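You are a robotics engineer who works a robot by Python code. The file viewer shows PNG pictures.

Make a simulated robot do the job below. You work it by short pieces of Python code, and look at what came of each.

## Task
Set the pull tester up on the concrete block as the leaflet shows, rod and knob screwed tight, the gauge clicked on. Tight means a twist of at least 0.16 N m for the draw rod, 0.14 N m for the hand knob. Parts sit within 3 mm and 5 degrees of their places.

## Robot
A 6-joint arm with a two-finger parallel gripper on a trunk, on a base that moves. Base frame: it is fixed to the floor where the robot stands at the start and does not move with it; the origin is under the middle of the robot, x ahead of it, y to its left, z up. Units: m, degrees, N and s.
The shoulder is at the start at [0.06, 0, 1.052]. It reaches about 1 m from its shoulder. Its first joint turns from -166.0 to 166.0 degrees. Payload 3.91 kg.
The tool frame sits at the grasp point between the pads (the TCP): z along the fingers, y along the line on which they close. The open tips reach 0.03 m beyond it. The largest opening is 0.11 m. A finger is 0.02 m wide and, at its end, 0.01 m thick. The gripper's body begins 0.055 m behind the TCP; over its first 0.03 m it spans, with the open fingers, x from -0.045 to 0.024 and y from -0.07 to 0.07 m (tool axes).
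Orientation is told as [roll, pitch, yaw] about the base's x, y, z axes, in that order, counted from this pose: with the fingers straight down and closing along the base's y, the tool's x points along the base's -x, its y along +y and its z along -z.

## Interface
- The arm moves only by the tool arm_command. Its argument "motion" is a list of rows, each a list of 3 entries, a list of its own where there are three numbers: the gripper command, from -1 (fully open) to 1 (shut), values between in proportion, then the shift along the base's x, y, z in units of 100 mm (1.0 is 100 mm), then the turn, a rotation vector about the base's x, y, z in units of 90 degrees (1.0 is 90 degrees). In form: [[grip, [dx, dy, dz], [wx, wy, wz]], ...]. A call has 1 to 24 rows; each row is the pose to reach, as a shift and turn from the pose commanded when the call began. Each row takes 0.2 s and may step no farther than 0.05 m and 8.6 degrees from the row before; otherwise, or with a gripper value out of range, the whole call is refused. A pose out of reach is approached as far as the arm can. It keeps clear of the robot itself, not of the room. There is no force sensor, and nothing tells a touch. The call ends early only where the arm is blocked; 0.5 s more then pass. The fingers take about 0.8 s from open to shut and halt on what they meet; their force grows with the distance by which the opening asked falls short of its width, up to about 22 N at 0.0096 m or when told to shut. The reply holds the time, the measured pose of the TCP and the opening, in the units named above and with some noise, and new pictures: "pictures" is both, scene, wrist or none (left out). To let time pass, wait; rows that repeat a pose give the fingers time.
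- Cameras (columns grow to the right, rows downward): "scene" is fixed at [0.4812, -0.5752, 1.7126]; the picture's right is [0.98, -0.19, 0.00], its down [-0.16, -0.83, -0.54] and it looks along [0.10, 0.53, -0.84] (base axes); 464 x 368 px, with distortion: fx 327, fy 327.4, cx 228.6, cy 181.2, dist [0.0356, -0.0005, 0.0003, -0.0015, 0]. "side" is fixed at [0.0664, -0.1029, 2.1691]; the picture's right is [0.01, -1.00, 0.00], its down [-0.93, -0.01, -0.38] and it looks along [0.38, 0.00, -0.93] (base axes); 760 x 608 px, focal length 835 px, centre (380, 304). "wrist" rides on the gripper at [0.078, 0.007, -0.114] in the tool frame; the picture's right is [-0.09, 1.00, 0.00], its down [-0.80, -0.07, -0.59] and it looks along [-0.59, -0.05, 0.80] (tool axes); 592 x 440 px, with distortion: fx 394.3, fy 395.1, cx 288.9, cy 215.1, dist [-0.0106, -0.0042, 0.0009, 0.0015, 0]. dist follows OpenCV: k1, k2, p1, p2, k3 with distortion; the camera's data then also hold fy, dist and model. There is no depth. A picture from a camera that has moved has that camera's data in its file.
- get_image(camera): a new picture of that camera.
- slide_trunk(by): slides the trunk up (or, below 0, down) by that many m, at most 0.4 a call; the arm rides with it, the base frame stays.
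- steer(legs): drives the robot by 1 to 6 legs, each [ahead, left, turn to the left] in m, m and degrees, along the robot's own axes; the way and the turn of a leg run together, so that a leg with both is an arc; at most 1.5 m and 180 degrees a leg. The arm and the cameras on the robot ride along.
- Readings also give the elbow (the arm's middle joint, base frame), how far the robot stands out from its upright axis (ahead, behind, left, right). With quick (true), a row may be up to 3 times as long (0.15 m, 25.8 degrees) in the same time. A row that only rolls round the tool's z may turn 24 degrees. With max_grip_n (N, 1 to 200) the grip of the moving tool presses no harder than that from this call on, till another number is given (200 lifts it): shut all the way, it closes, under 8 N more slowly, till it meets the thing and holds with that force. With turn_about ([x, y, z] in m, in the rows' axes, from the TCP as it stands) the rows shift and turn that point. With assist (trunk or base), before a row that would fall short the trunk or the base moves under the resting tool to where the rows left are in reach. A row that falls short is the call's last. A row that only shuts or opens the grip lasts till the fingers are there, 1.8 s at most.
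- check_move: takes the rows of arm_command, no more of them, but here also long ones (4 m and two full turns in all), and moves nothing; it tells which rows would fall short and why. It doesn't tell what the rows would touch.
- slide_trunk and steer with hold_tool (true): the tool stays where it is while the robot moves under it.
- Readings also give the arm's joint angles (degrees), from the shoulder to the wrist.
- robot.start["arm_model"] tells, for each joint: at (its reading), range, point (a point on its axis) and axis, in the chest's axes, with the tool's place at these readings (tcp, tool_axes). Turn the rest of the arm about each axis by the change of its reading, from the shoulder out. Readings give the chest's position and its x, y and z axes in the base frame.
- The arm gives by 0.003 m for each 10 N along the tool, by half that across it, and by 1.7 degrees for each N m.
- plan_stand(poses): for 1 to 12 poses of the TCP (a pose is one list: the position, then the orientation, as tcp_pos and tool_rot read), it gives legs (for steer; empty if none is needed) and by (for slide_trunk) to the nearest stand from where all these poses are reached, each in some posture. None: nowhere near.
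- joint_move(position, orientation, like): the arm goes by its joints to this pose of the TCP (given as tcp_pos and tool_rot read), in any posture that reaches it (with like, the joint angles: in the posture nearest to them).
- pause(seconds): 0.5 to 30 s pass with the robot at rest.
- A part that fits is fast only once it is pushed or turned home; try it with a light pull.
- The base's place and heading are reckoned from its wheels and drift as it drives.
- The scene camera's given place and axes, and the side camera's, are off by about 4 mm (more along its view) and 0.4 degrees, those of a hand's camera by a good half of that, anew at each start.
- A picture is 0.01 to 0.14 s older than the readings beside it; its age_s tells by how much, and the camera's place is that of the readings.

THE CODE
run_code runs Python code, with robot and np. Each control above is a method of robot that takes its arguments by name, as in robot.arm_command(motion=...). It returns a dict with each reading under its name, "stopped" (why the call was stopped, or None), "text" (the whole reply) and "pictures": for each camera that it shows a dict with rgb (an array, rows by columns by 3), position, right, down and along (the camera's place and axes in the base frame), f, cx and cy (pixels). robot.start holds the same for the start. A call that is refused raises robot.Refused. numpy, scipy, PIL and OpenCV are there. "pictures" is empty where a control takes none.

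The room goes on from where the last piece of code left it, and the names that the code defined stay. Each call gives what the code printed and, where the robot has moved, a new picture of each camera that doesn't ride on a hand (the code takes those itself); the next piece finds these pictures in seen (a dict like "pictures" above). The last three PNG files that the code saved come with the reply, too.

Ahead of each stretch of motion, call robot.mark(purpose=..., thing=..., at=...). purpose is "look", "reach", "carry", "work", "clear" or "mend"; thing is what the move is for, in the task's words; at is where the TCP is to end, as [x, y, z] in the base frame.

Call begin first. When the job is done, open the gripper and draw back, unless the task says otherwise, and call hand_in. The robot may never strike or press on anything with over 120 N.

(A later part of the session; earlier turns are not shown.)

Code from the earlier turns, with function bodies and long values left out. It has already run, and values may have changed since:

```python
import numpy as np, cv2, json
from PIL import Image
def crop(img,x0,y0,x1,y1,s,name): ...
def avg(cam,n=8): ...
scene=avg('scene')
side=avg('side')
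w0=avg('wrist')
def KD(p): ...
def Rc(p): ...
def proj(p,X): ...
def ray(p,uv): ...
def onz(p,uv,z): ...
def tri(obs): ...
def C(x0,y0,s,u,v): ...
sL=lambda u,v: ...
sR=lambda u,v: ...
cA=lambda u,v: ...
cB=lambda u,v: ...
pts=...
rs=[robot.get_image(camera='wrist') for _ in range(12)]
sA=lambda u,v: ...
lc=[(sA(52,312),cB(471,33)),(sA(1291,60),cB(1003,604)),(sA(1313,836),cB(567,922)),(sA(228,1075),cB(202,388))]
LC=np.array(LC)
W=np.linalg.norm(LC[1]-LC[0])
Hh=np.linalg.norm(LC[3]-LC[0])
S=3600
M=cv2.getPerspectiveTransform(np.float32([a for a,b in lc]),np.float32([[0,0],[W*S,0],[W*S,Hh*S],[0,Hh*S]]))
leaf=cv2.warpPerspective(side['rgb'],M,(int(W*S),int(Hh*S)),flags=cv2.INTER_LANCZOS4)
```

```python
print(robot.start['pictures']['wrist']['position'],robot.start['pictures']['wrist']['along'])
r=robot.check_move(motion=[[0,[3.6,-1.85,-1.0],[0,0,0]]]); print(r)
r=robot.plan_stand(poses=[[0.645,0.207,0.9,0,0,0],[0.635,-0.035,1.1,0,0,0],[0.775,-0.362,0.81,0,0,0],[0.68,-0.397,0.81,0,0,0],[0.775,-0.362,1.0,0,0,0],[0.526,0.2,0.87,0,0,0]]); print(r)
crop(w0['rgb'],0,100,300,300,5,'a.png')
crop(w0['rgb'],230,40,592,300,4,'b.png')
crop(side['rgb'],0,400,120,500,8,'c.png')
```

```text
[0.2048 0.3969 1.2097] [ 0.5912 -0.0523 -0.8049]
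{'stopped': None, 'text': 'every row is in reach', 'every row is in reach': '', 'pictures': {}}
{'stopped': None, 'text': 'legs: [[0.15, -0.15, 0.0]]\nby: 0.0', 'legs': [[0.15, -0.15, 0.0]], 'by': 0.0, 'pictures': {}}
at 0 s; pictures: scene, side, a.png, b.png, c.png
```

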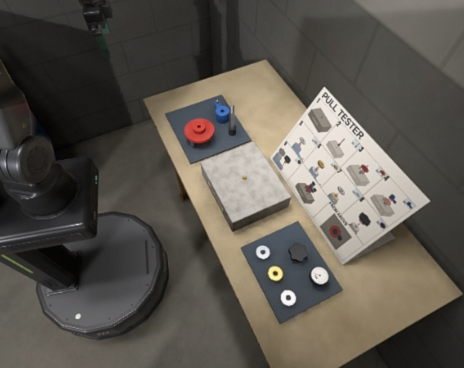

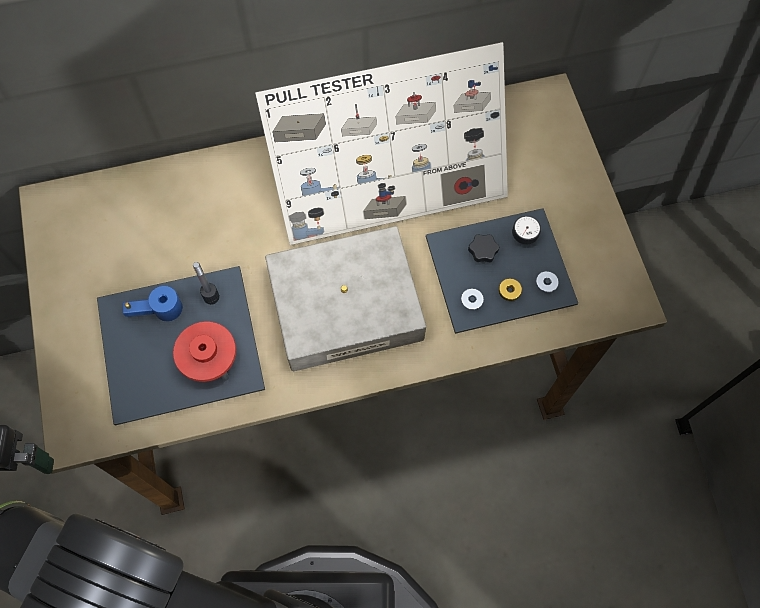

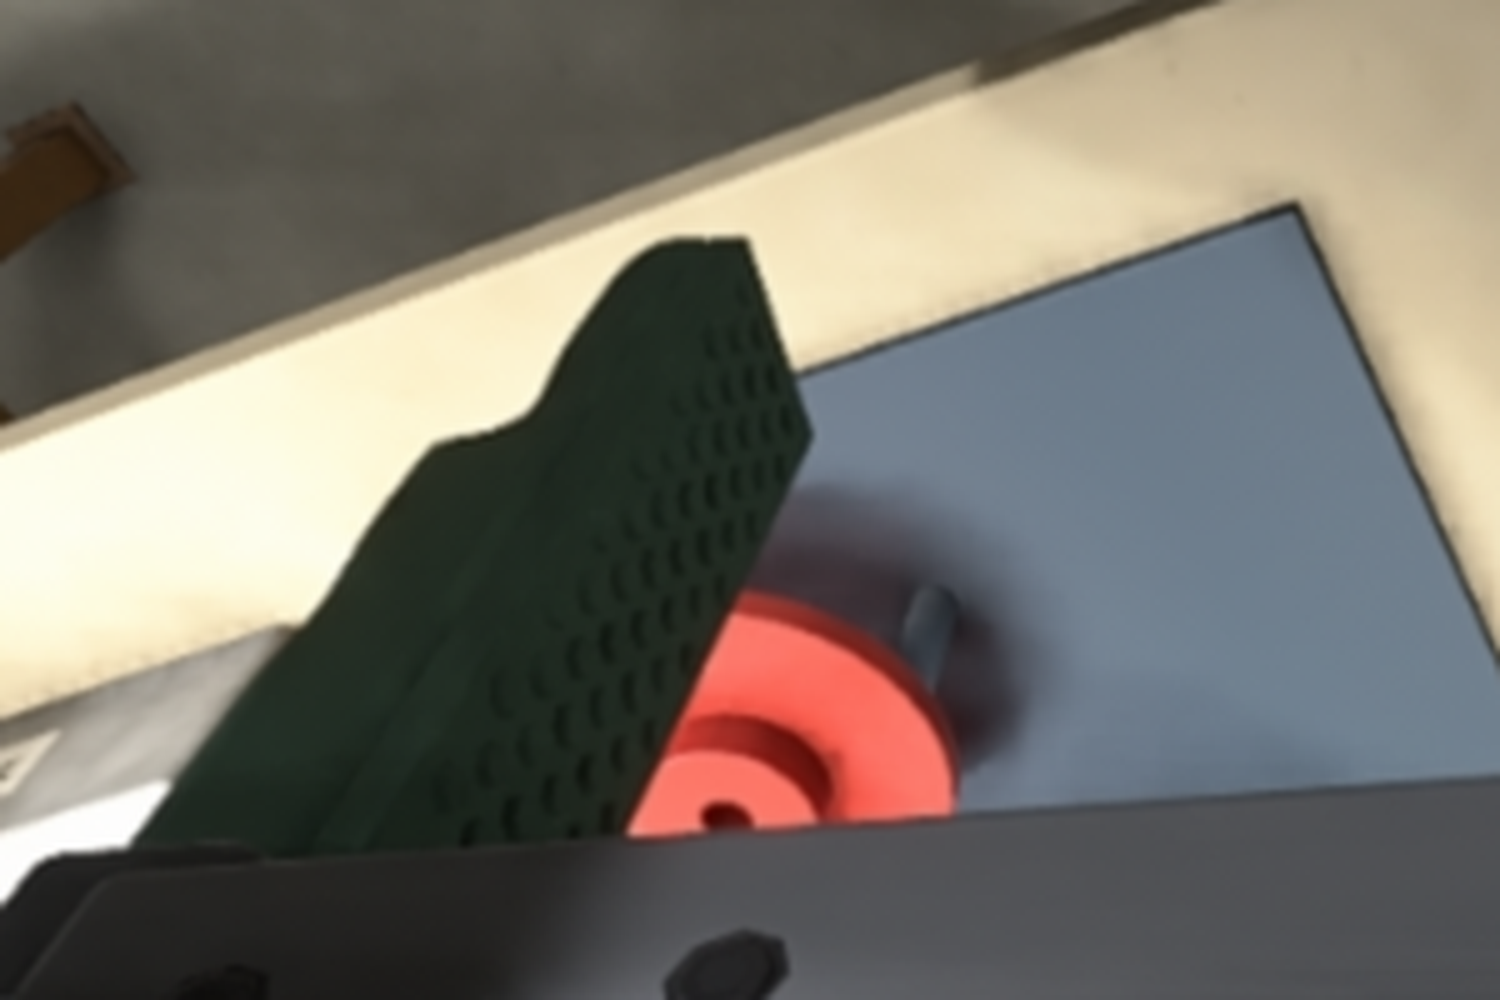

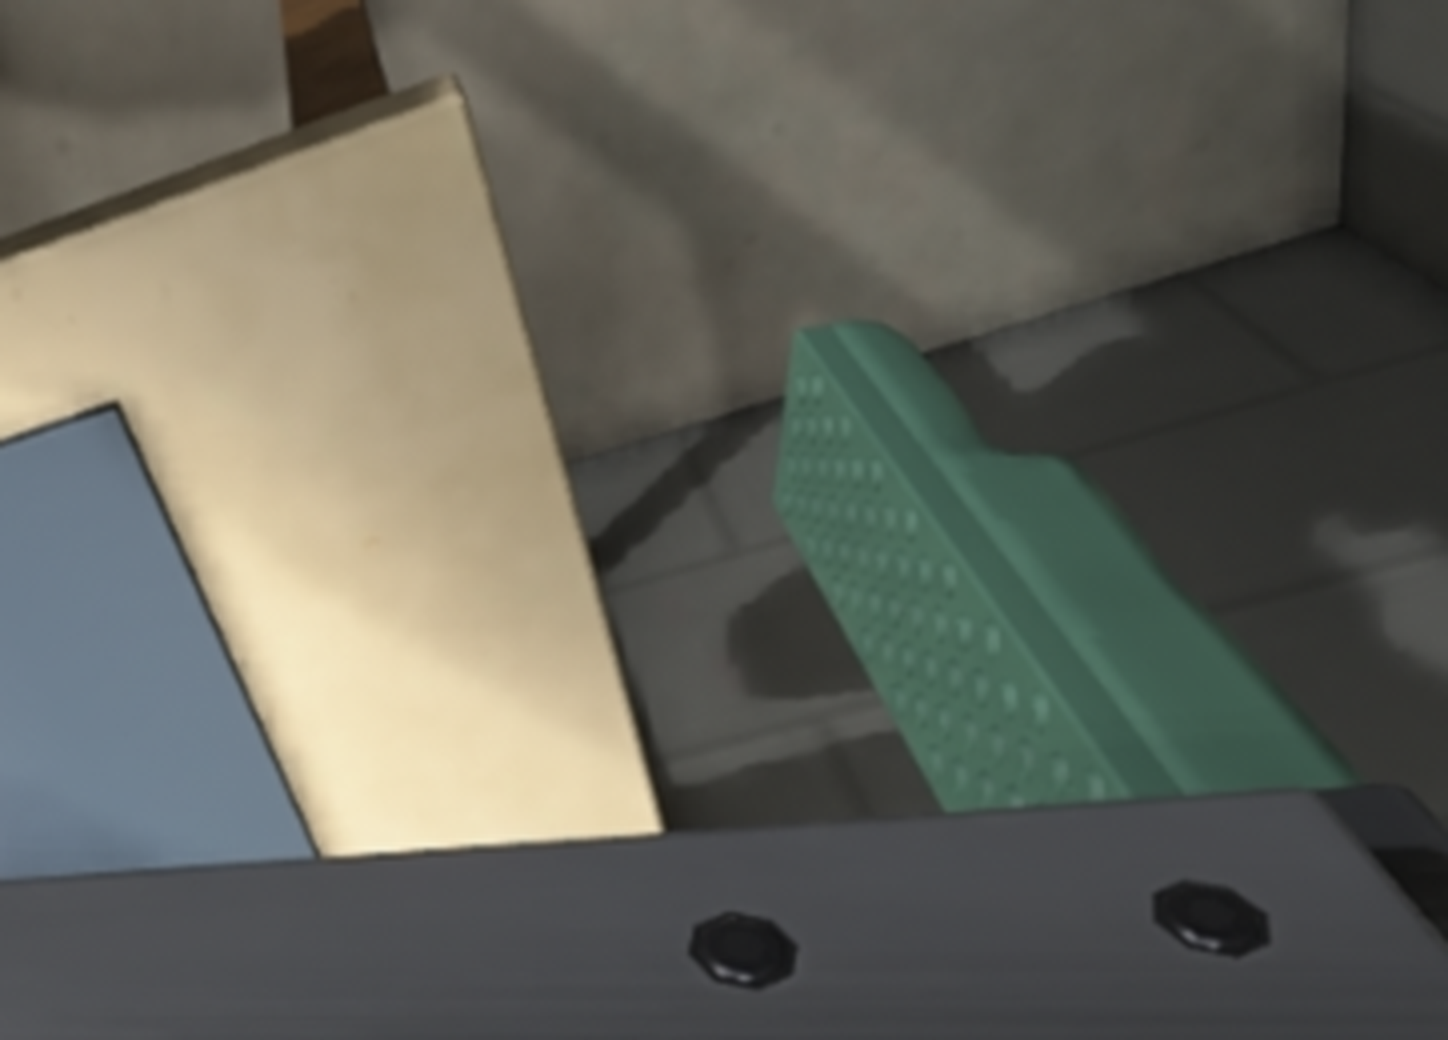

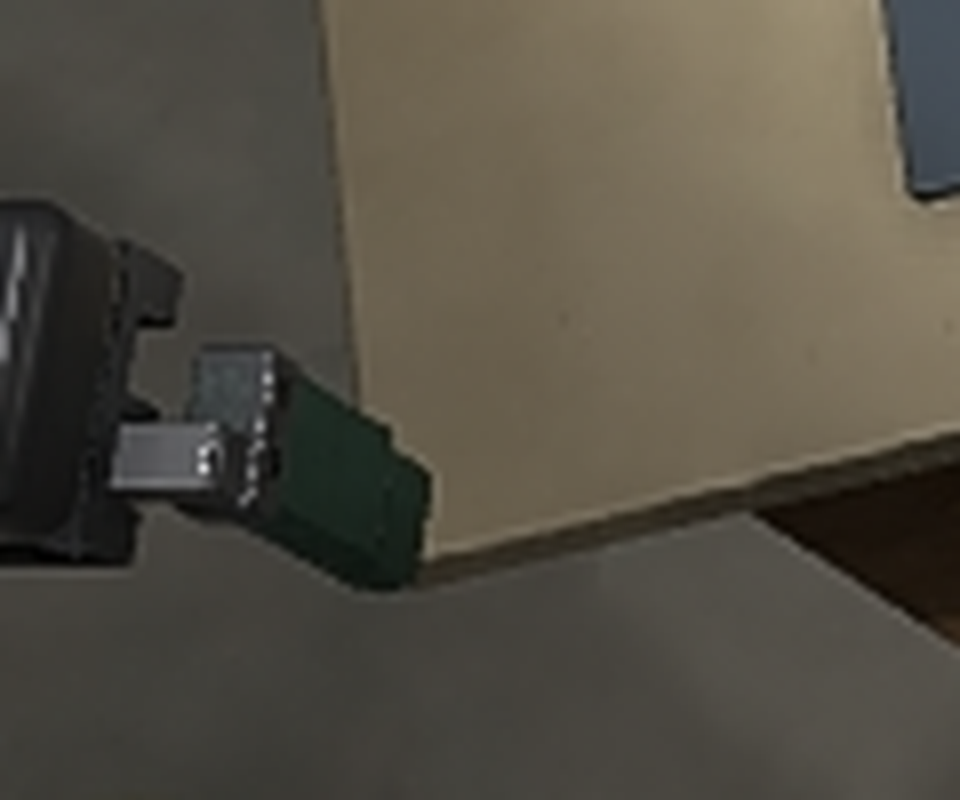

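```python
p0=np.array([0.281,0.3909,1.0956])
def chk(P,yaw=0):
    d=(np.array(P)-p0)*10
    r=robot.check_move(motion=[[0,d.tolist(),[0,0,yaw/90]]]); return r['text']
for P in [[0.645,0.207,0.9],[0.635,-0.035,1.1],[0.775,-0.362,0.81],[0.775,-0.362,0.86],[0.775,-0.362,0.92],[0.7415,-0.284,0.81],[0.7415,-0.284,0.92],[0.68,-0.397,0.81],[0.68,-0.397,0.95]]:
    print(P,chk(P))
am=robot.start['arm_model']; pp=np.array(am['point'])
print(np.linalg.norm(pp[3]-pp[1]),np.linalg.norm(pp[5]-pp[3]),np.linalg.norm(np.array(am['tcp'])-pp[5]))
wA=lambda u,v:C(0,100,5,u,v); wB=lambda u,v:C(230,40,4,u,v)
sB=lambda u,v:C(255,215,7,u,v)
blk={'b_farleft':(sB(73,285),cA(729,428)),'b_farright':(sB(993,80),cA(988,822)),'b_nearright':(sB(1198,784),cA(581,996)),'b_nearleft':(sB(233,1016),cA(354,583)),'b_nearright_bot':(sB(1187,878),cA(581,1060))}
pts['stud']=(sB(625,511),cA(661,680))
pts.update(blk)
for k,(a,b) in blk.items():
    X,e=tri([(side,a),(scene,b)]); print(k,np.round(X,4),e)
print(tri([(side,pts['matL_nearleft'][0]),(scene,pts['matL_nearleft'][1]),(w0,wA(1296,208))]))
print(tri([(side,pts['bridge top'][0]),(scene,pts['bridge top'][1]),(w0,wA(727,818))]))
```

```text
[0.645, 0.207, 0.9] every row is in reach
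[0.635, -0.035, 1.1] every row is in reach
[0.775, -0.362, 0.81] would fall short: row 1 (row 1: joint 3 at its end (1 is at the shoulder); short by 0.017 m and 0.0 degrees; no clear posture reaches the last pose from here; it does with the base 0.1 m ahead and 0.0 to the left; it does with the tool turned by [0.0, -30.0, 0.0] degrees about the base axes; with assist the robot looks for a place from which the rows are in reach)
[0.775, -0.362, 0.86] would fall short: row 1 (row 1: joint 3 at its end (1 is at the shoulder); short by 0.016 m and 0.0 degrees; no clear posture reaches the last pose from here; it does with the base 0.1 m ahead and 0.0 to the left; it does with the tool turned by [0.0, -30.0, 0.0] degrees about the base axes; with assist the robot looks for a place from which the rows are in reach)
[0.775, -0.362, 0.92] would fall short: row 1 (row 1: joint 3 at its end (1 is at the shoulder); short by 0.021 m and 0.0 degrees; no clear posture reaches the last pose from here; it does with the base 0.1 m ahead and 0.0 to the left; it does with the tool turned by [0.0, -30.0, 0.0] degrees about the base axes; with assist the robot looks for a place from which the rows are in reach)
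[0.7415, -0.284, 0.81] every row is in reach
[0.7415, -0.284, 0.92] every row is in reach
[0.68, -0.397, 0.81] every row is in reach
[0.68, -0.397, 0.95] every row is in reach
0.43290369598791834 0.36921198517924636 0.20500024390229393
b_farleft [0.6999 0.1058 0.8491] [array([-0.41, -1.33]), array([-0.56,  0.46])]
b_farright [ 0.7625 -0.1247  0.8416] [array([-0.2 , -0.62]), array([-0.3 ,  0.24])]
b_nearright [ 0.5703 -0.1743  0.8451] [array([-0.5 , -1.02]), array([-0.49,  0.45])]
b_nearleft [0.5095 0.0563 0.8407] [array([-0.27, -0.6 ]), array([-0.25,  0.22])]
b_nearright_bot [ 0.5704 -0.1746  0.7794] [array([-0.67, -1.32]), array([-0.63,  0.58])]
(array([0.40891369, 0.34699038, 0.79054957]), [array([1.01, 0.03]), array([-1.11,  0.7 ]), array([3.07, 3.95])])
(array([0.52347043, 0.1957542 , 0.86047678]), [array([ 0.89, -0.09]), array([-1.06,  0.76]), array([2.75, 3.08])])
at 0 s; pictures: scene, side
```

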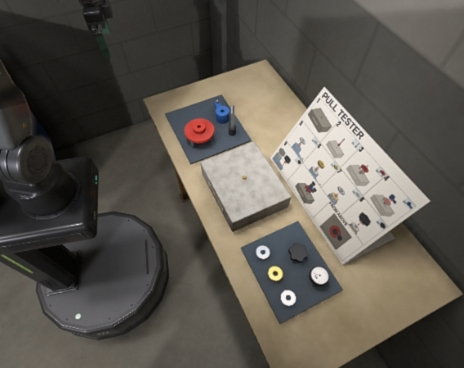

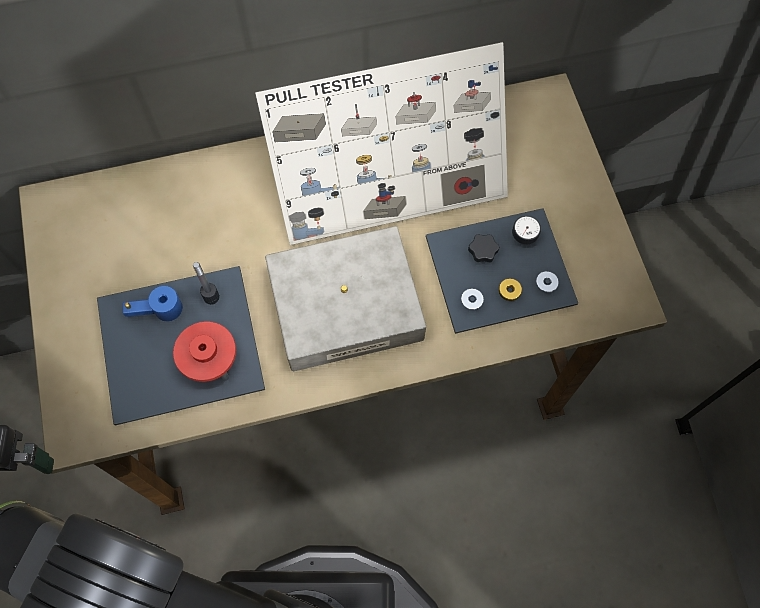

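```python
robot.mark(purpose='reach',thing='draw rod',at=[0.381,0.341,1.096])
r=robot.steer(legs=[[0.10,-0.05,0]]); print(r['text'])
w1=avg('wrist'); print({k:v for k,v in w1.items() if k!='rgb'})
crop(w1['rgb'],0,0,592,300,2.5,'a.png')
```

```text
time_s: 1.6
tcp_pos: [0.3826, 0.3411, 1.096]
tool_rot: [-0.1, 0.0, -0.2]
grip_width: 0.1102
joint angles: [-68.7, 22.8, 0.0, 86.6, 0.0, 70.7, 68.7]
elbow: [0.205, 0.0617, 1.4683]
trunk travel left (down, up): [-0.467, 0.073]
robot x, y, heading: [0.0996, -0.0507, -0.1]
stands out: [0.328, 0.28, 0.464, 0.28]
chest position: [0.1, -0.0476, 1.0517]
chest axes: [[1.0, -0.0013, -0.0002], [0.0013, 1.0, -0.0012], [0.0002, 0.0012, 1.0]]
{'position': array([0.3055, 0.3479, 1.2088]), 'right': array([ 0.0898,  0.996 , -0.0026]), 'down': array([ 0.8005, -0.0707,  0.5952]), 'along': array([ 0.5927, -0.0556, -0.8036]), 'f': 394.3, 'cx': 288.9, 'cy': 215.1, 'fy': 395.1, 'dist': array([-0.0106, -0.0042,  0.0009,  0.0015,  0.    ]), 'model': 'radial', 'age_s': 0.03}
at 2 s; pictures: scene, side, a.png
```

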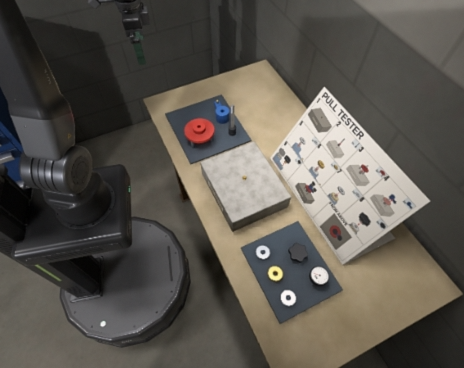

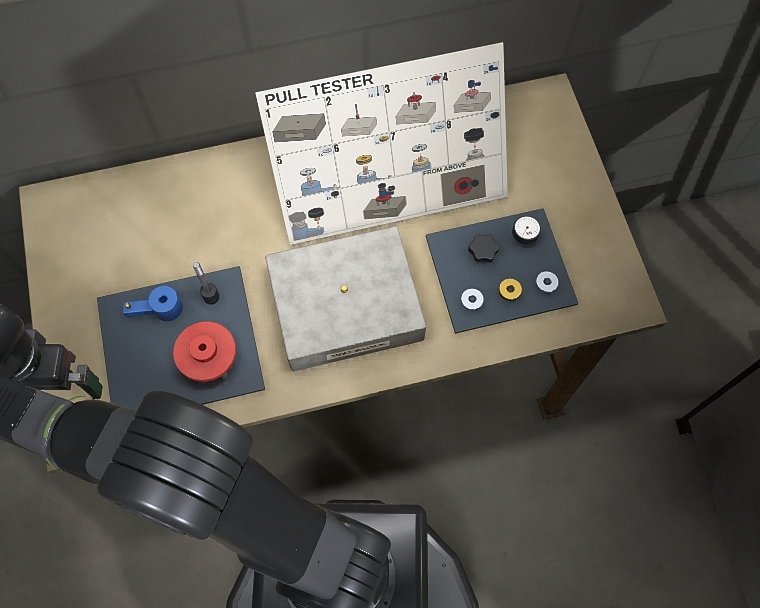

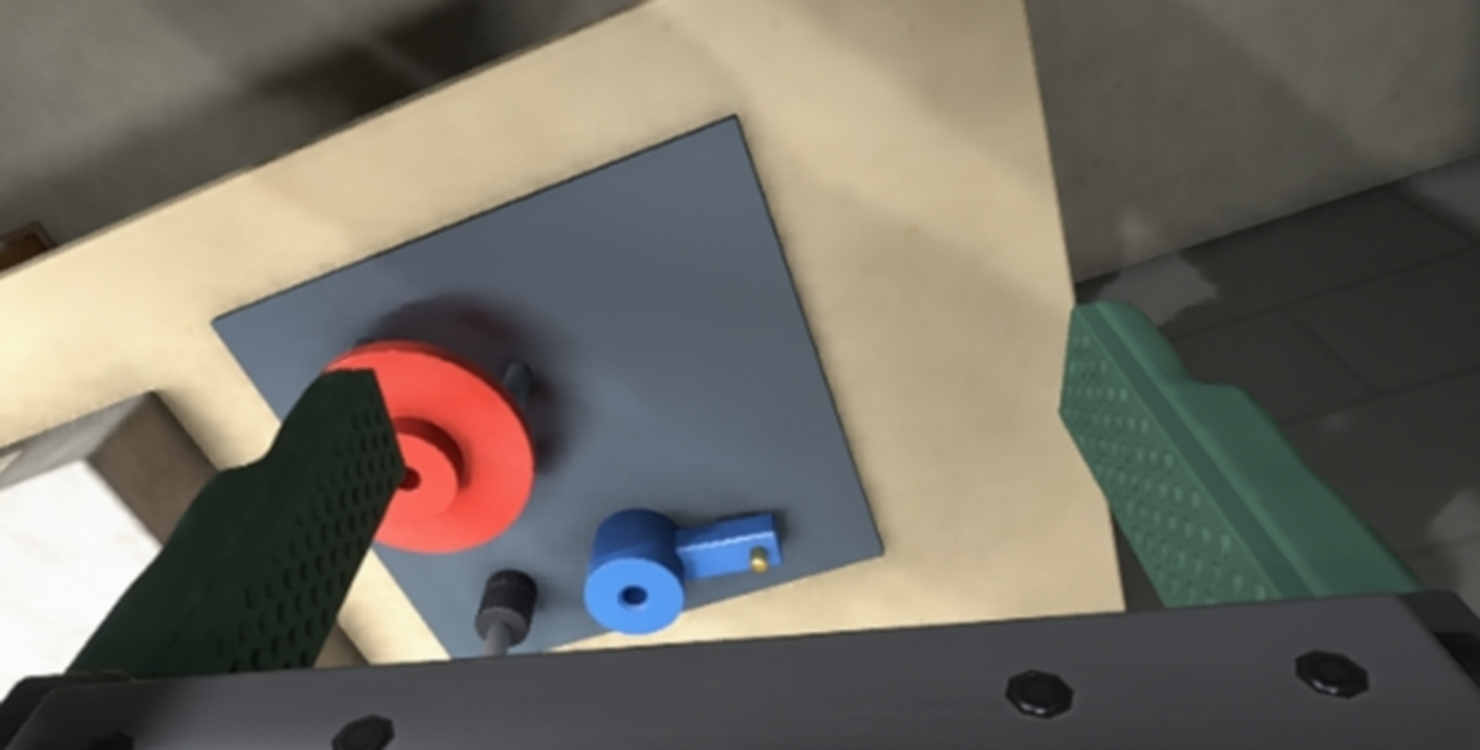

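```python
for i in range(6):
    r=robot.pause(seconds=0.5); w=robot.get_image(camera='wrist')['pictures']['wrist']
    print(r['tcp_pos'],r['tool_rot'],r['joint angles'],r['chest position'],r['grip_width'],w['position'],w['along'],w['right'])
```

```text
[0.3825, 0.341, 1.096] [-0.1, 0.0, -0.2] [-68.7, 22.7, 0.0, 86.6, 0.0, 70.7, 68.7] [0.1, -0.0477, 1.0517] 0.1102 [0.3054 0.3478 1.2088] [ 0.5929 -0.0555 -0.8034] [ 0.0898  0.996  -0.0025]
[0.3825, 0.341, 1.0961] [-0.1, 0.0, -0.2] [-68.7, 22.7, 0.0, 86.6, 0.0, 70.7, 68.7] [0.1, -0.0477, 1.0517] 0.1102 [0.3054 0.3478 1.2088] [ 0.5929 -0.0555 -0.8034] [ 0.0897  0.996  -0.0025]
[0.3825, 0.341, 1.096] [-0.1, 0.0, -0.2] [-68.7, 22.7, 0.0, 86.6, 0.0, 70.7, 68.7] [0.1, -0.0477, 1.0517] 0.1102 [0.3054 0.3478 1.2088] [ 0.5929 -0.0555 -0.8034] [ 0.0897  0.996  -0.0026]
[0.3825, 0.3411, 1.0961] [-0.1, 0.0, -0.2] [-68.7, 22.7, 0.0, 86.6, 0.0, 70.7, 68.7] [0.1, -0.0477, 1.0517] 0.1102 [0.3054 0.3478 1.2088] [ 0.5929 -0.0555 -0.8034] [ 0.0897  0.996  -0.0025]
[0.3825, 0.3411, 1.096] [-0.1, 0.0, -0.2] [-68.7, 22.7, 0.0, 86.6, 0.0, 70.7, 68.7] [0.0999, -0.0476, 1.0517] 0.1102 [0.3054 0.3478 1.2088] [ 0.5929 -0.0555 -0.8034] [ 0.0897  0.996  -0.0025]
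[0.3825, 0.3411, 1.0961] [-0.1, 0.0, -0.2] [-68.7, 22.7, 0.0, 86.6, 0.0, 70.7, 68.7] [0.1, -0.0477, 1.0517] 0.1102 [0.3054 0.3478 1.2088] [ 0.5929 -0.0555 -0.8034] [ 0.0897  0.996  -0.0025]
at 5 s; pictures: scene, side
```

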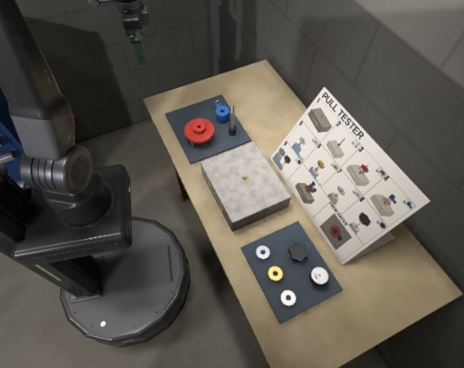

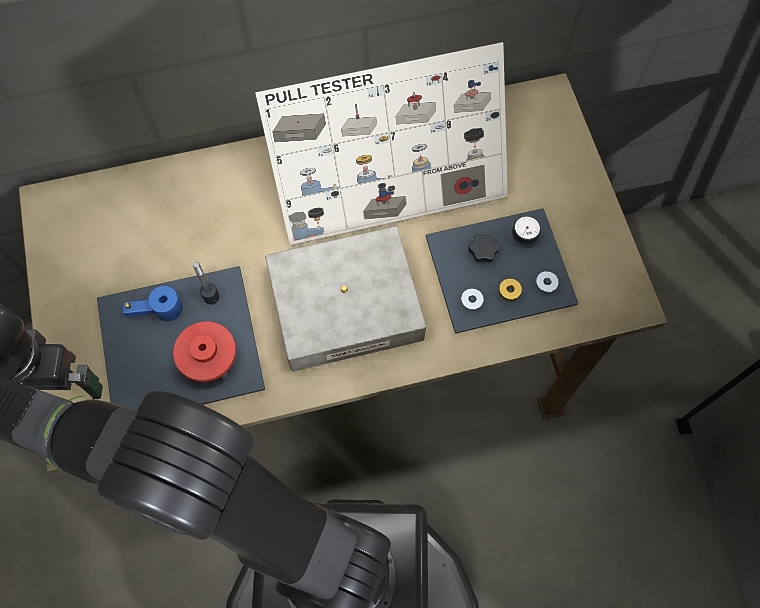

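```python
from scipy.spatial.transform import Rotation as Rot
R0=np.diag([-1.,1,-1])
def Rtool(rpy): return Rot.from_euler('xyz',rpy,degrees=True).as_matrix()@R0
cmd=np.array([0.3825,0.3410,1.0960,-0.2,0.11])   # x y z yaw opening
LOG=[]; last=r
def g_of(w): return float(np.clip(1-2*w/0.11,-1,1))
def send(P,**kw):
    "P: rows of absolute [x,y,z,yaw,opening]"
    global cmd,last
    P=np.array(P,float)
    for i in range(0,len(P),24):
        Q=P[i:i+24]
        rows=[[g_of(q[4]),((q[:3]-cmd[:3])*10).tolist(),[0,0,float((q[3]-cmd[3])/90)]] for q in Q]
        r=robot.arm_command(motion=rows,pictures='none',**kw)
        cmd=Q[-1].copy(); last=r; LOG.append((cmd.copy(),r))
        if r['stopped']: print('STOPPED',r['stopped'],r['text']); break
    return r
def plan(wps,v=0.04,w=8.0,acc=0.016,blend=0.04,vend=None):
    "smooth rows through waypoints [x,y,z,yaw,opening]"
    W=[cmd.copy()]+[np.array(q,float) for q in wps]
    sc=np.array([1,1,1,v/w,0.0])
    def L(a,b):
        return max(np.linalg.norm((b-a)[:3]),abs(b[3]-a[3])*v/w,abs(b[4]-a[4])*v/0.03*0.5,1e-9)
    D=[W[0]]
    for i in range(1,len(W)-1):
        a,b,c=W[i-1],W[i],W[i+1]
        bl=blend[i-1] if hasattr(blend,'__len__') else blend
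        fa=min(bl/L(a,b),0.5 if i>1 else 0.9); fc=min(bl/L(b,c),0.5 if i<len(W)-2 else 0.9)
        p,q=b+(a-b)*fa,b+(c-b)*fc
        D+=list(np.linspace(D[-1],p,40)[1:])
        D+=[(1-t)**2*p+2*t*(1-t)*b+t*t*q for t in np.linspace(0,1,30)[1:]]
    D+=list(np.linspace(D[-1],W[-1],40)[1:]); D=np.array(D)
    s=np.r_[0,np.cumsum([L(D[i],D[i+1]) for i in range(len(D)-1)])]
    ss=np.linspace(0,s[-1],600); ae=acc if vend is None else vend
    vv=np.minimum(v,np.minimum(np.sqrt(2*acc*ss+(acc/2)**2),np.sqrt(2*ae*(s[-1]-ss)+(ae/2)**2)))
    t=np.r_[0,np.cumsum(np.diff(ss)/((vv[1:]+vv[:-1])/2))]
    n=max(1,int(np.ceil(t[-1])))
    sr=np.interp(np.arange(1,n+1)*t[-1]/n,t,ss)
    return np.stack([np.interp(sr,s,D[:,k]) for k in range(5)],1)
def rep(r=None):
    r=r or last
    e=np.array(r['tcp_pos'])-cmd[:3]; dy=(r['tool_rot'][2]-cmd[3]+180)%360-180
    print('t',r['time_s'],'tcp',r['tcp_pos'],'rot',r['tool_rot'],'w',r['grip_width'],'err mm',np.round(e*1000,1),'dyaw %.2f'%dy,'q',r['joint angles'],'chest',r['chest position'])
V={}
def snap(name,n=6):
    p=avg('wrist',n); p['tcp']=np.array(last['tcp_pos']); p['rot']=np.array(last['tool_rot']); p['w']=last['grip_width']; p['cmd']=cmd.copy(); p['r']=last
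    V[name]=p
    Rt=Rtool(p['rot']); print(name,'cam in tool',np.round(Rt.T@(p['position']-p['tcp']),4),np.round(Rt.T@p['along'],4),np.round(Rt.T@p['right'],4))
    return p
snap('v1')
P=plan([[0.645,0.205,0.995,75,0.07]]); print(len(P))
robot.mark(purpose='reach',thing='draw rod',at=[0.645,0.205,0.995])
send(P); rep()
p=snap('v2'); crop(p['rgb'],0,0,592,300,2.5,'a.png')
```

```text
v1 cam in tool [ 0.0771  0.0062 -0.1127] [-0.5931 -0.052   0.8035] [-8.620e-02  9.963e-01  8.000e-04]
12
t 8.7 tcp [0.6446, 0.201, 0.9948] rot [0.1, 0.0, 75.2] w 0.0702 err mm [-0.4 -4.  -0.2] dyaw 0.20 q [-34.3, 40.6, 0.0, 76.7, 0.0, 62.5, -41.0] chest [0.102, -0.0483, 1.0524]
v2 cam in tool [ 0.0776  0.0088 -0.1138] [-0.5938 -0.0531  0.8028] [-0.0865  0.9962  0.0018]
at 9 s; pictures: scene, side, a.png
```

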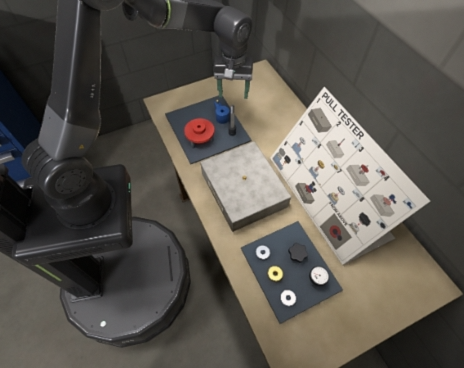

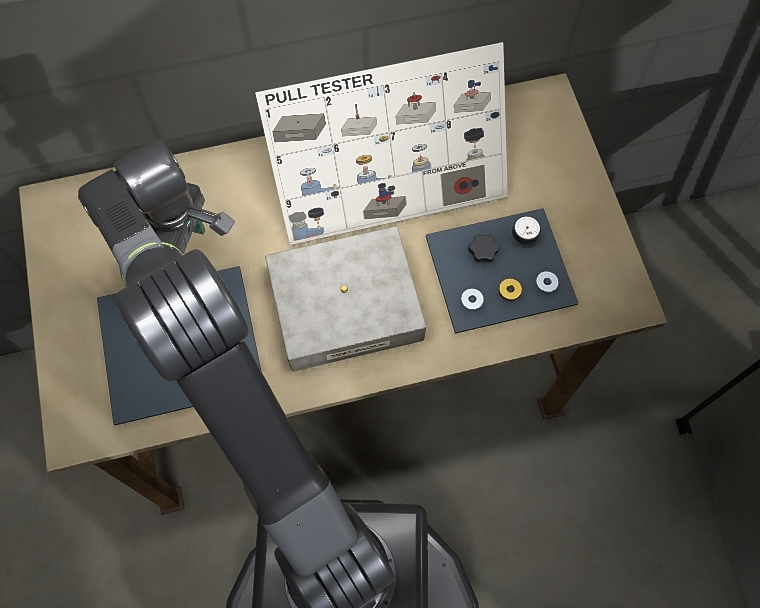

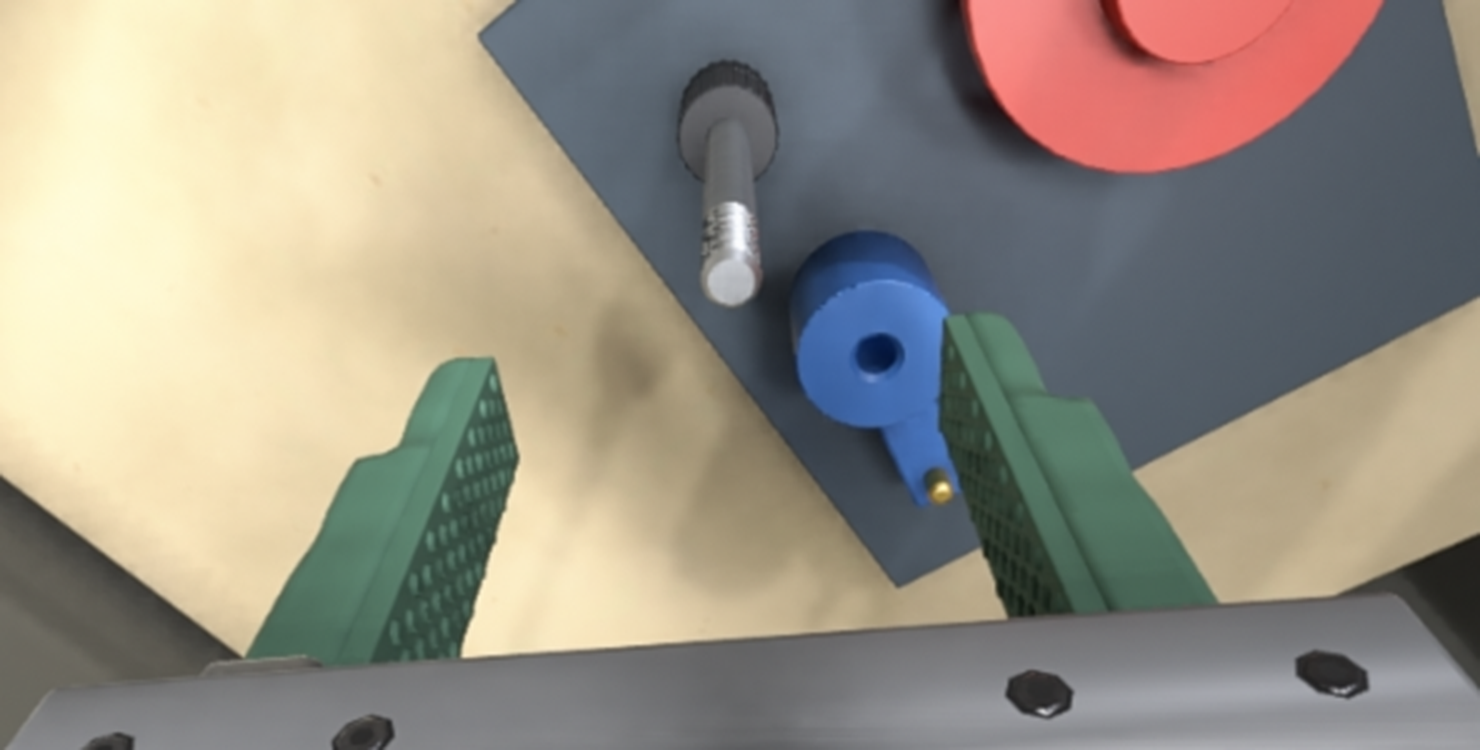

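```python
def gcrop(img,x0,y0,x1,y1,s,name,marks=None,gain=1.0,gamma=1.0):
    a=np.clip(255*(img[y0:y1,x0:x1]/255.*gain)**gamma,0,255).astype(np.uint8)
    im=cv2.resize(a,None,fx=s,fy=s,interpolation=cv2.INTER_CUBIC)
    if marks is not None:
        for k,m in enumerate(marks):
            col=[(255,0,0),(0,255,0),(255,255,0),(255,0,255),(0,255,255),(255,128,0)][k%6]
            for u,v in np.atleast_2d(m):
                if np.isfinite(u) and abs(u)<5000 and abs(v)<5000: cv2.circle(im,(int(round((u-x0+0.5)*s-0.5)),int(round((v-y0+0.5)*s-0.5))),2,col,-1)
    Image.fromarray(im).save(name)
gcrop(V['v2']['rgb'],160,110,410,270,6,'a.png',gamma=0.7)
gcrop(V['v2']['rgb'],250,15,400,135,10,'b.png',gamma=0.7)
gcrop(V['v1']['rgb'],0,30,460,270,3.4,'c.png',gamma=0.7)
```

```text
at 9 s; pictures: a.png, b.png, c.png
```

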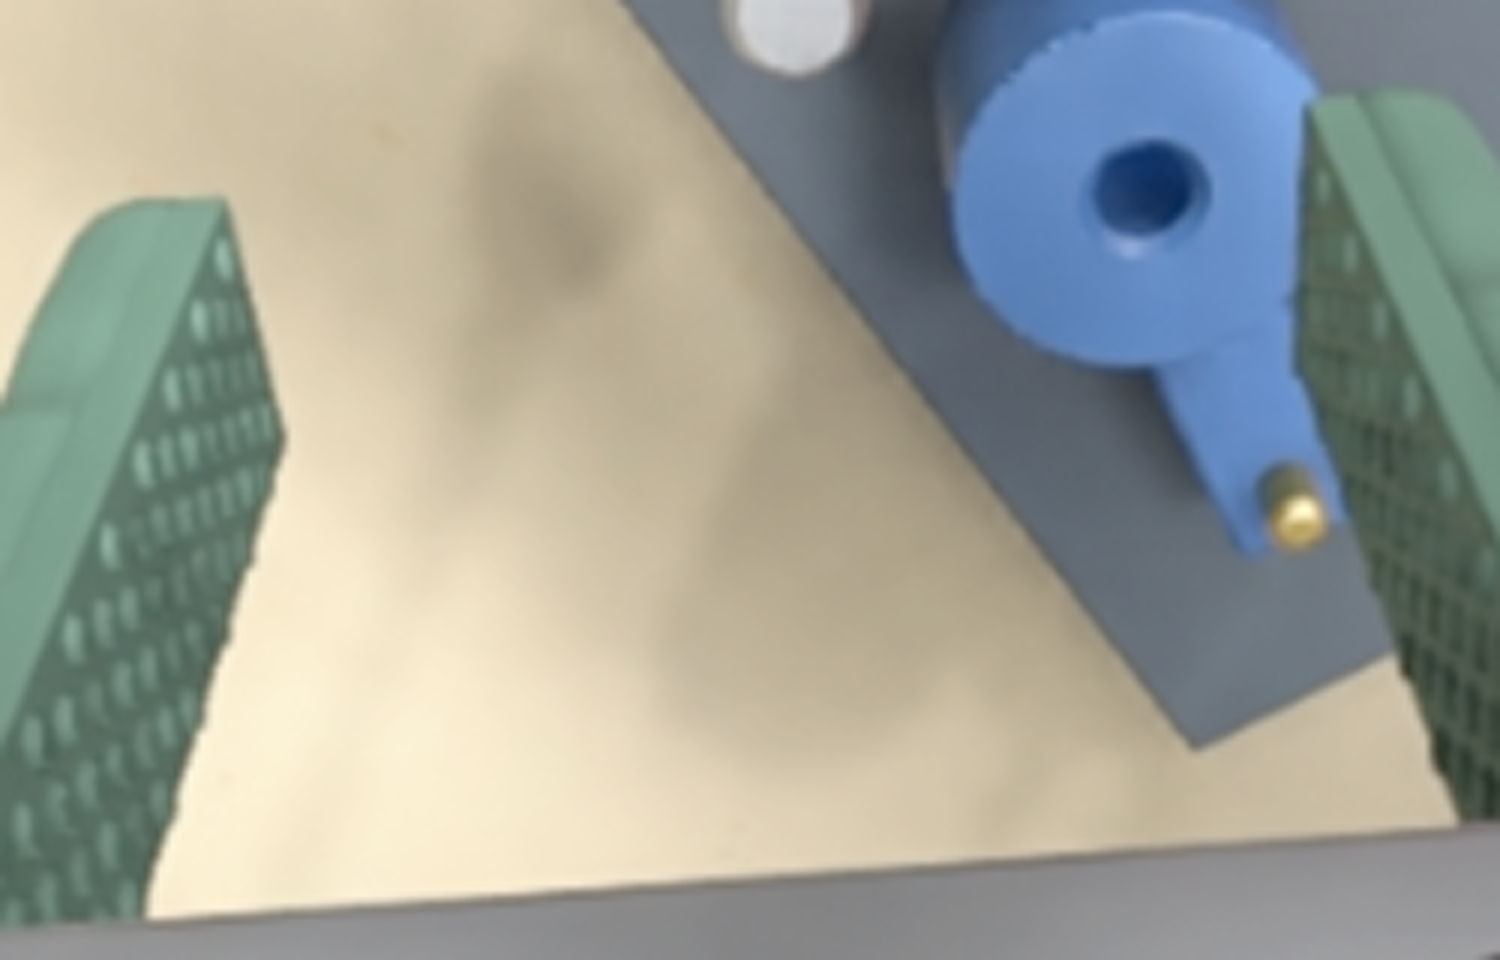

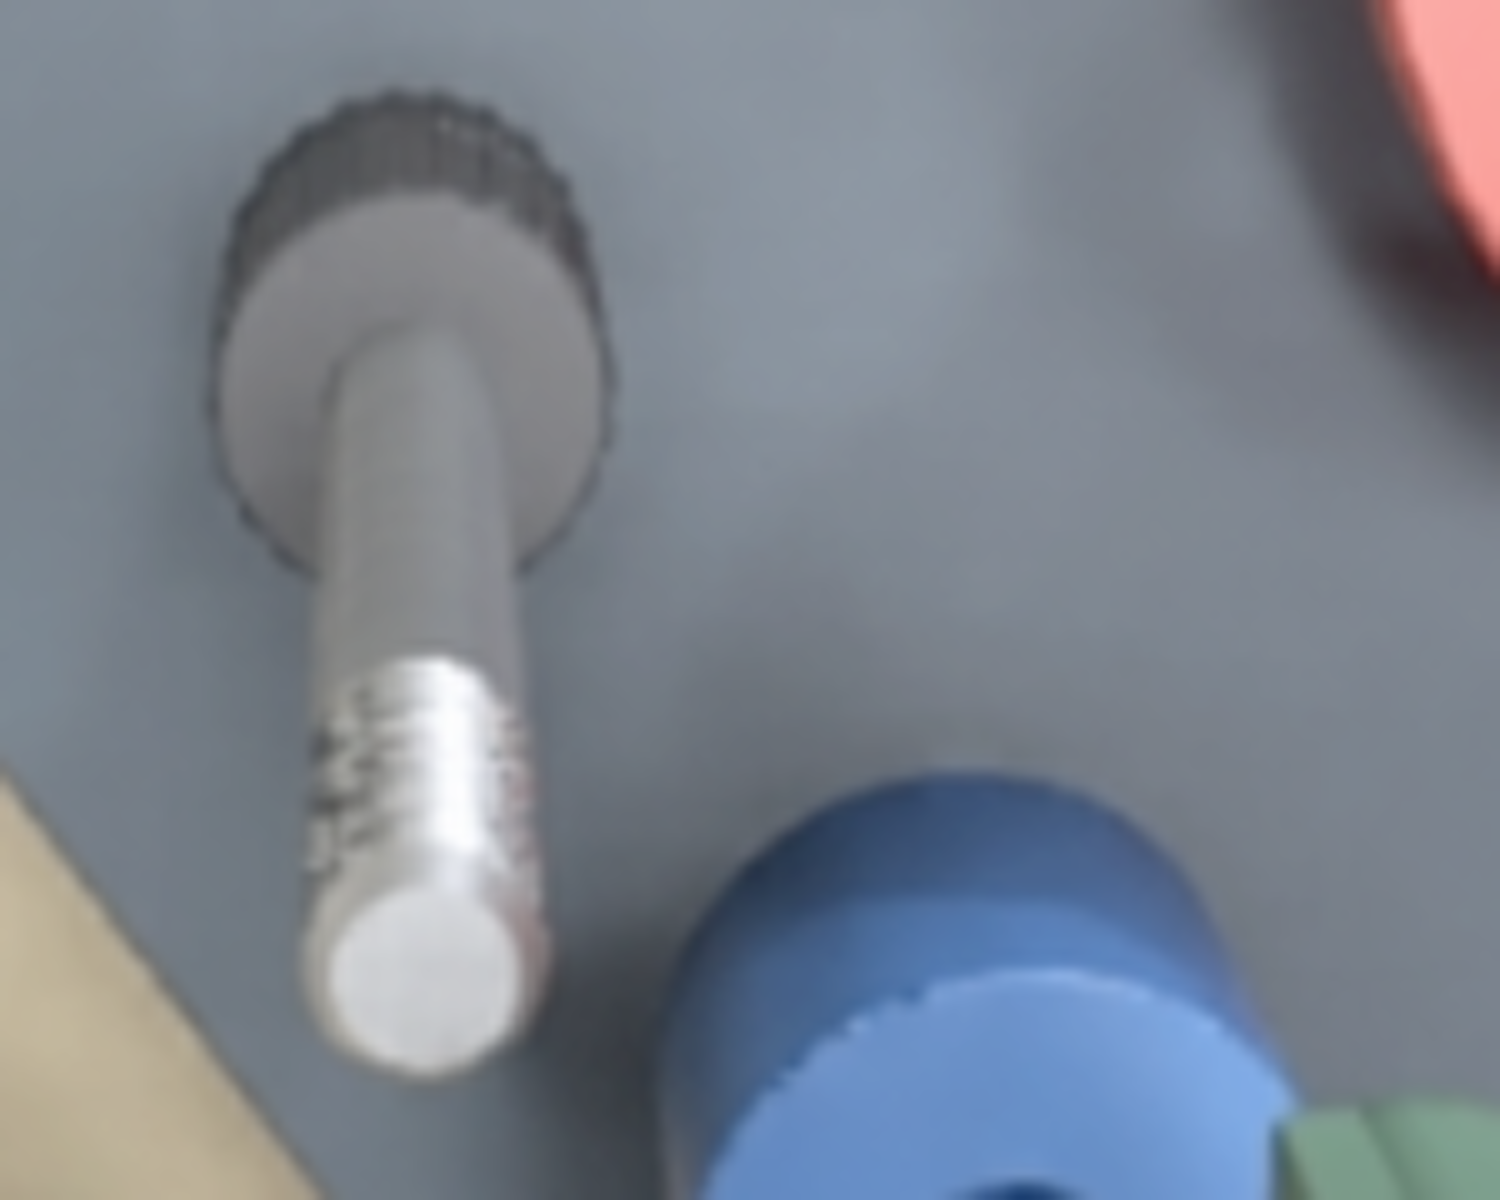

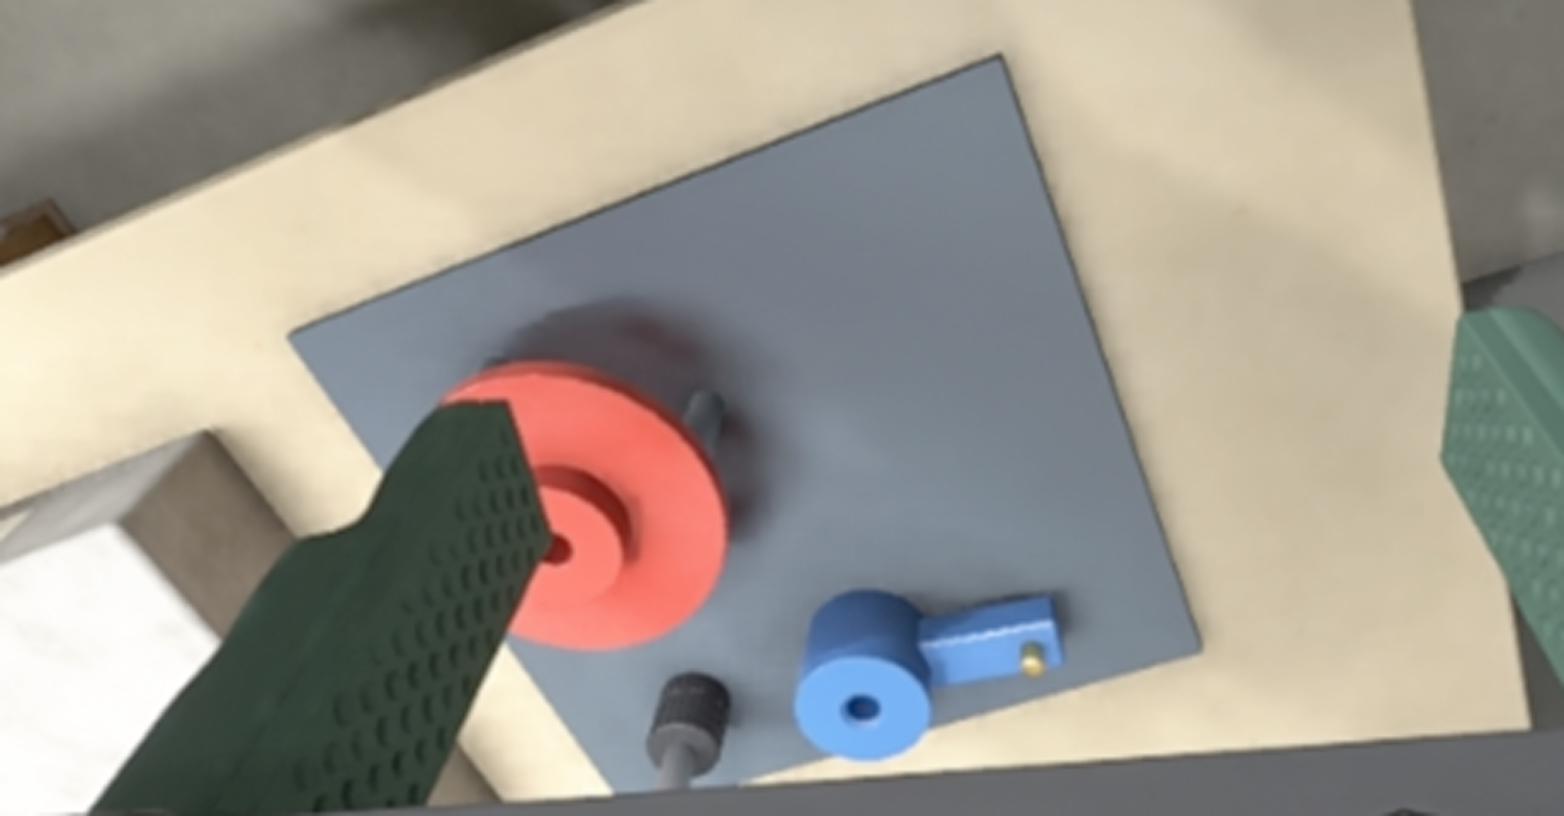

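```python
from scipy.optimize import least_squares
a2=lambda u,v:C(160,110,6,u,v); b2=lambda u,v:C(250,15,10,u,v); c1=lambda u,v:C(0,30,3.4,u,v); f25=lambda u,v:C(0,0,2.5,u,v)
FO=[(0.1102,+1,-1,wA(748,238)),(0.1102,-1,-1,wA(813,435)),(0.1102,+1,+1,wB(797,331)),(0.1102,-1,+1,wB(773,503)),
    (0.0702,+1,-1,a2(224,196)),(0.0702,-1,-1,a2(288,440)),(0.0702,+1,+1,a2(1305,103)),(0.0702,-1,+1,a2(1294,368))]
al=np.array([-0.5934,-0.0525,0.8032]); ri=np.array([-0.0864,0.9962,0.0013]); dn=np.cross(al,ri)
INTR={k:V['v2'][k] for k in ['f','fy','cx','cy','dist']}
Rn=Rc(dict(right=ri,down=dn,along=al)); tn=np.array([0.078,0.007,-0.114])
def mkcam(R,t,intr=INTR): return dict(intr,right=R[0],down=R[1],along=R[2],position=np.array(t))
def toolcam(x): return mkcam(Rn@Rot.from_rotvec(x[3:6]).as_matrix().T,tn+x[:3])
def fres(x):
    c=toolcam(x); out=[]
    for w,sx,sy,uv in FO:
        out+=list((proj(c,[sx*(0.01+x[6]),sy*(w/2+x[7]),0.03+x[8]])[0]-uv)/0.3)
    return np.r_[out,x[:3]/0.0025,x[3:6]/np.radians(0.25),x[6]/0.0005,x[7]/0.0005,x[8]/0.0004]
s=least_squares(fres,np.zeros(9),x_scale=1e-3); xf=s.x
print(np.round(xf[:3]*1000,2),np.round(np.degrees(xf[3:6]),2),np.round(xf[6:]*1000,2)); print(np.round(s.fun[:16]*0.3,2))
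```

```text
[-0.84  0.33 -0.64] [-0.1  -0.09  0.31] [-0.3   0.8   0.02]
[-0.26 -0.56  0.12  0.27 -0.2   0.19  0.37  0.63  0.31  0.14 -0.11  0.29
 -0.1   0.16 -0.12 -1.12]
at 9 s; pictures: none, as the robot has not moved
```

```python
OBS=[]  # (view, point, uv, sigma)
for k,(a,b) in pts.items():
    OBS+= [('side',k,a,0.35),('scene',k,b,0.35)]
OBS+=[('v1','matL_nearleft',c1(1001,57),0.5),('v1','matL_nearright',c1(289,336),0.5),('v1','matL_farleft',c1(1201,651),0.5),
      ('v1','cell top',c1(862,708),0.4),('v1','nipple',c1(1033,663),0.6),('v1','b_nearleft',c1(115,523),0.6),('v1','coupling top',c1(684,741),0.7),('v1','bridge top',c1(553,549),0.8),
      ('v2','matL_farleft',a2(1196,751),0.4),('v2','matL_farright',f25(478,37),0.6),('v2','cell top',a2(1145,194),0.4),('v2','nipple',a2(1298,518),0.6),('v2','rod top',b2(425,978),0.3),('v2','coupling top',b2(411,393),0.4),
      ('side','coupling top',sL(740,298),0.5)]
SAMEZ=[['matL_farleft','matL_farright','matL_nearright','matL_nearleft','matR_farleft','matR_farright','matR_nearright','matR_nearleft'],['b_farleft','b_farright','b_nearright','b_nearleft'],['w1','w2']]
SAMEXY=[['rod top','coupling top'],['b_nearright','b_nearright_bot']]
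def tool0(p):
    Rt1=Rc(p).T@Rn; Rt2=Rtool(p['rot'])
    Rt=Rot.from_matrix([Rt1,Rt2]).mean().as_matrix()
    t=0.5*(p['position']-Rt1@tn)+0.5*p['tcp']
    return Rt,t
def BA(verbose=True):
    global XP,CAM,TC,TP,xf
    views=sorted({o[0] for o in OBS}-{'side','scene'}); names=sorted({o[1] for o in OBS})
    base={'side':side,'scene':scene}
    T0={v:tool0(V[v]) for v in views}
    X0=[]
    for n in names:
        ob=[(base[o[0]] if o[0] in base else V[o[0]],o[2]) for o in OBS if o[1]==n]
        X0.append(tri(ob)[0] if len(ob)>1 else onz(ob[0][0],ob[0][1],0.85))
    def unpack(x):
        cams={}; tp={}
        tc=toolcam(x[:9])
        for i,k in enumerate(['side','scene']):
            d=x[9+6*i:15+6*i]; b=base[k]
            cams[k]=mkcam(Rc(b)@Rot.from_rotvec(d[3:]).as_matrix().T,b['position']+d[:3],{q:b[q] for q in ['f','fy','cx','cy','dist'] if q in b})
        for i,v in enumerate(views):
            d=x[21+6*i:27+6*i]; Rt=Rot.from_rotvec(d[3:]).as_matrix()@T0[v][0]; t=T0[v][1]+d[:3]
            tp[v]=(Rt,t); cams[v]=mkcam(Rc(tc)@Rt.T,t+Rt@tc['position'])
        X=dict(zip(names,x[21+6*len(views):].reshape(-1,3)))
        return cams,X,tc,tp
    byv={v:[o for o in OBS if o[0]==v] for v in views+['side','scene']}
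    def res(x):
        cams,X,tc,tp=unpack(x); out=[]
        for v,os_ in byv.items():
            out.append(((proj(cams[v],[X[o[1]] for o in os_])-np.array([o[2] for o in os_]))/np.array([o[3] for o in os_])[:,None]).ravel())
        out.append(fres(x[:9]))
        for i in range(2): d=x[9+6*i:15+6*i]; out+= [d[:3]/0.005,d[3:]/np.radians(0.35)]
        for i in range(len(views)): d=x[21+6*i:27+6*i]; out+=[d[:3]/0.0009,d[3:]/np.radians(0.12)]
        for g in SAMEZ: z=np.array([X[n][2] for n in g if n in X]); out.append((z-z.mean())/0.0002)
        for g in SAMEXY: z=np.array([X[n][:2] for n in g if n in X]); out.append(((z-z.mean(0))/0.0002).ravel())
        return np.concatenate(out)
    s=least_squares(res,np.r_[np.zeros(21+6*len(views)),np.ravel(X0)],x_scale=1e-3,loss='soft_l1',f_scale=2)
    CAM,XP,TC,TP=unpack(s.x); xf=s.x[:9]
    for k in CAM: CAM[k]['rgb']=(base[k] if k in base else V[k])['rgb']
    if verbose:
        print('cost',s.cost,'n',len(s.fun)); print('mount',np.round(xf[:3]*1000,2),np.round(np.degrees(xf[3:6]),2),np.round(xf[6:]*1000,2))
        for i,k in enumerate(['side','scene']+views): d=s.x[9+6*i:15+6*i]; print(k,np.round(d[:3]*1000,1),np.round(np.degrees(d[3:]),2), '' if k in base else ('tool-cmd',np.round((TP[k][1]-V[k]['cmd'][:3])*1000,1),'tool-read',np.round((TP[k][1]-V[k]['tcp'])*1000,1)))
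        for n in names: print(n,np.round(XP[n],4))
        for o in OBS:
            e=proj(CAM[o[0]],XP[o[1]])[0]-o[2]
            if np.abs(e).max()>2*o[3]: print('res',o[0],o[1],np.round(e,2))
BA()
```

```text
cost 31.973725092916844 n 193
mount [-0.77  0.24 -0.81] [-0.14 -0.1   0.32] [-0.33  0.85  0.02]
side [ 1.6 -1.9  0.3] [-0.18  0.13  0.02] 
scene [-0.6  3.  -0.7] [-0.43  0.21  0.09] 
v1 [-0.1  0.2  0.2] [ 0.01 -0.02  0.05] ('tool-cmd', array([ 0.4, -0.1, -0.3]), 'tool-read', array([ 0.4, -0.2, -0.4]))
v2 [ 0.  -0.2 -0.2] [-0.02  0.   -0.05] ('tool-cmd', array([-1.1, -3.8, -0.5]), 'tool-read', array([-0.7,  0.2, -0.3]))
b_farleft [0.6962 0.0994 0.8464]
b_farright [ 0.7565 -0.1311  0.8464]
b_nearleft [0.5052 0.0488 0.8464]
b_nearright [ 0.5662 -0.1809  0.8464]
b_nearright_bot [ 0.5662 -0.181   0.7813]
brass [ 0.6563 -0.3344  0.8043]
bridge top [0.5224 0.1917 0.8574]
cell top [0.6189 0.2738 0.8302]
coupling top [0.6412 0.1996 0.8165]
gauge [ 0.7691 -0.3672  0.8235]
knob [ 0.7359 -0.2897  0.8118]
matL_farleft [0.6385 0.4048 0.7854]
matL_farright [0.7039 0.1547 0.7854]
matL_nearleft [0.4078 0.3438 0.7854]
matL_nearright [0.4736 0.094  0.7854]
matR_farleft [ 0.7716 -0.1857  0.7854]
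matR_farright [ 0.8302 -0.4074  0.7854]
matR_nearleft [ 0.5792 -0.2366  0.7854]
matR_nearright [ 0.6379 -0.4577  0.7854]
nipple [0.6113 0.3378 0.8202]
rod top [0.6412 0.1997 0.9235]
stud [ 0.6311 -0.0412  0.8586]
w1 [ 0.6384 -0.2665  0.799 ]
w2 [ 0.6742 -0.4023  0.799 ]
res scene b_nearleft [-0.17 -0.8 ]
res side coupling top [0.12 1.01]
at 9 s; pictures: none, as the robot has not moved
```

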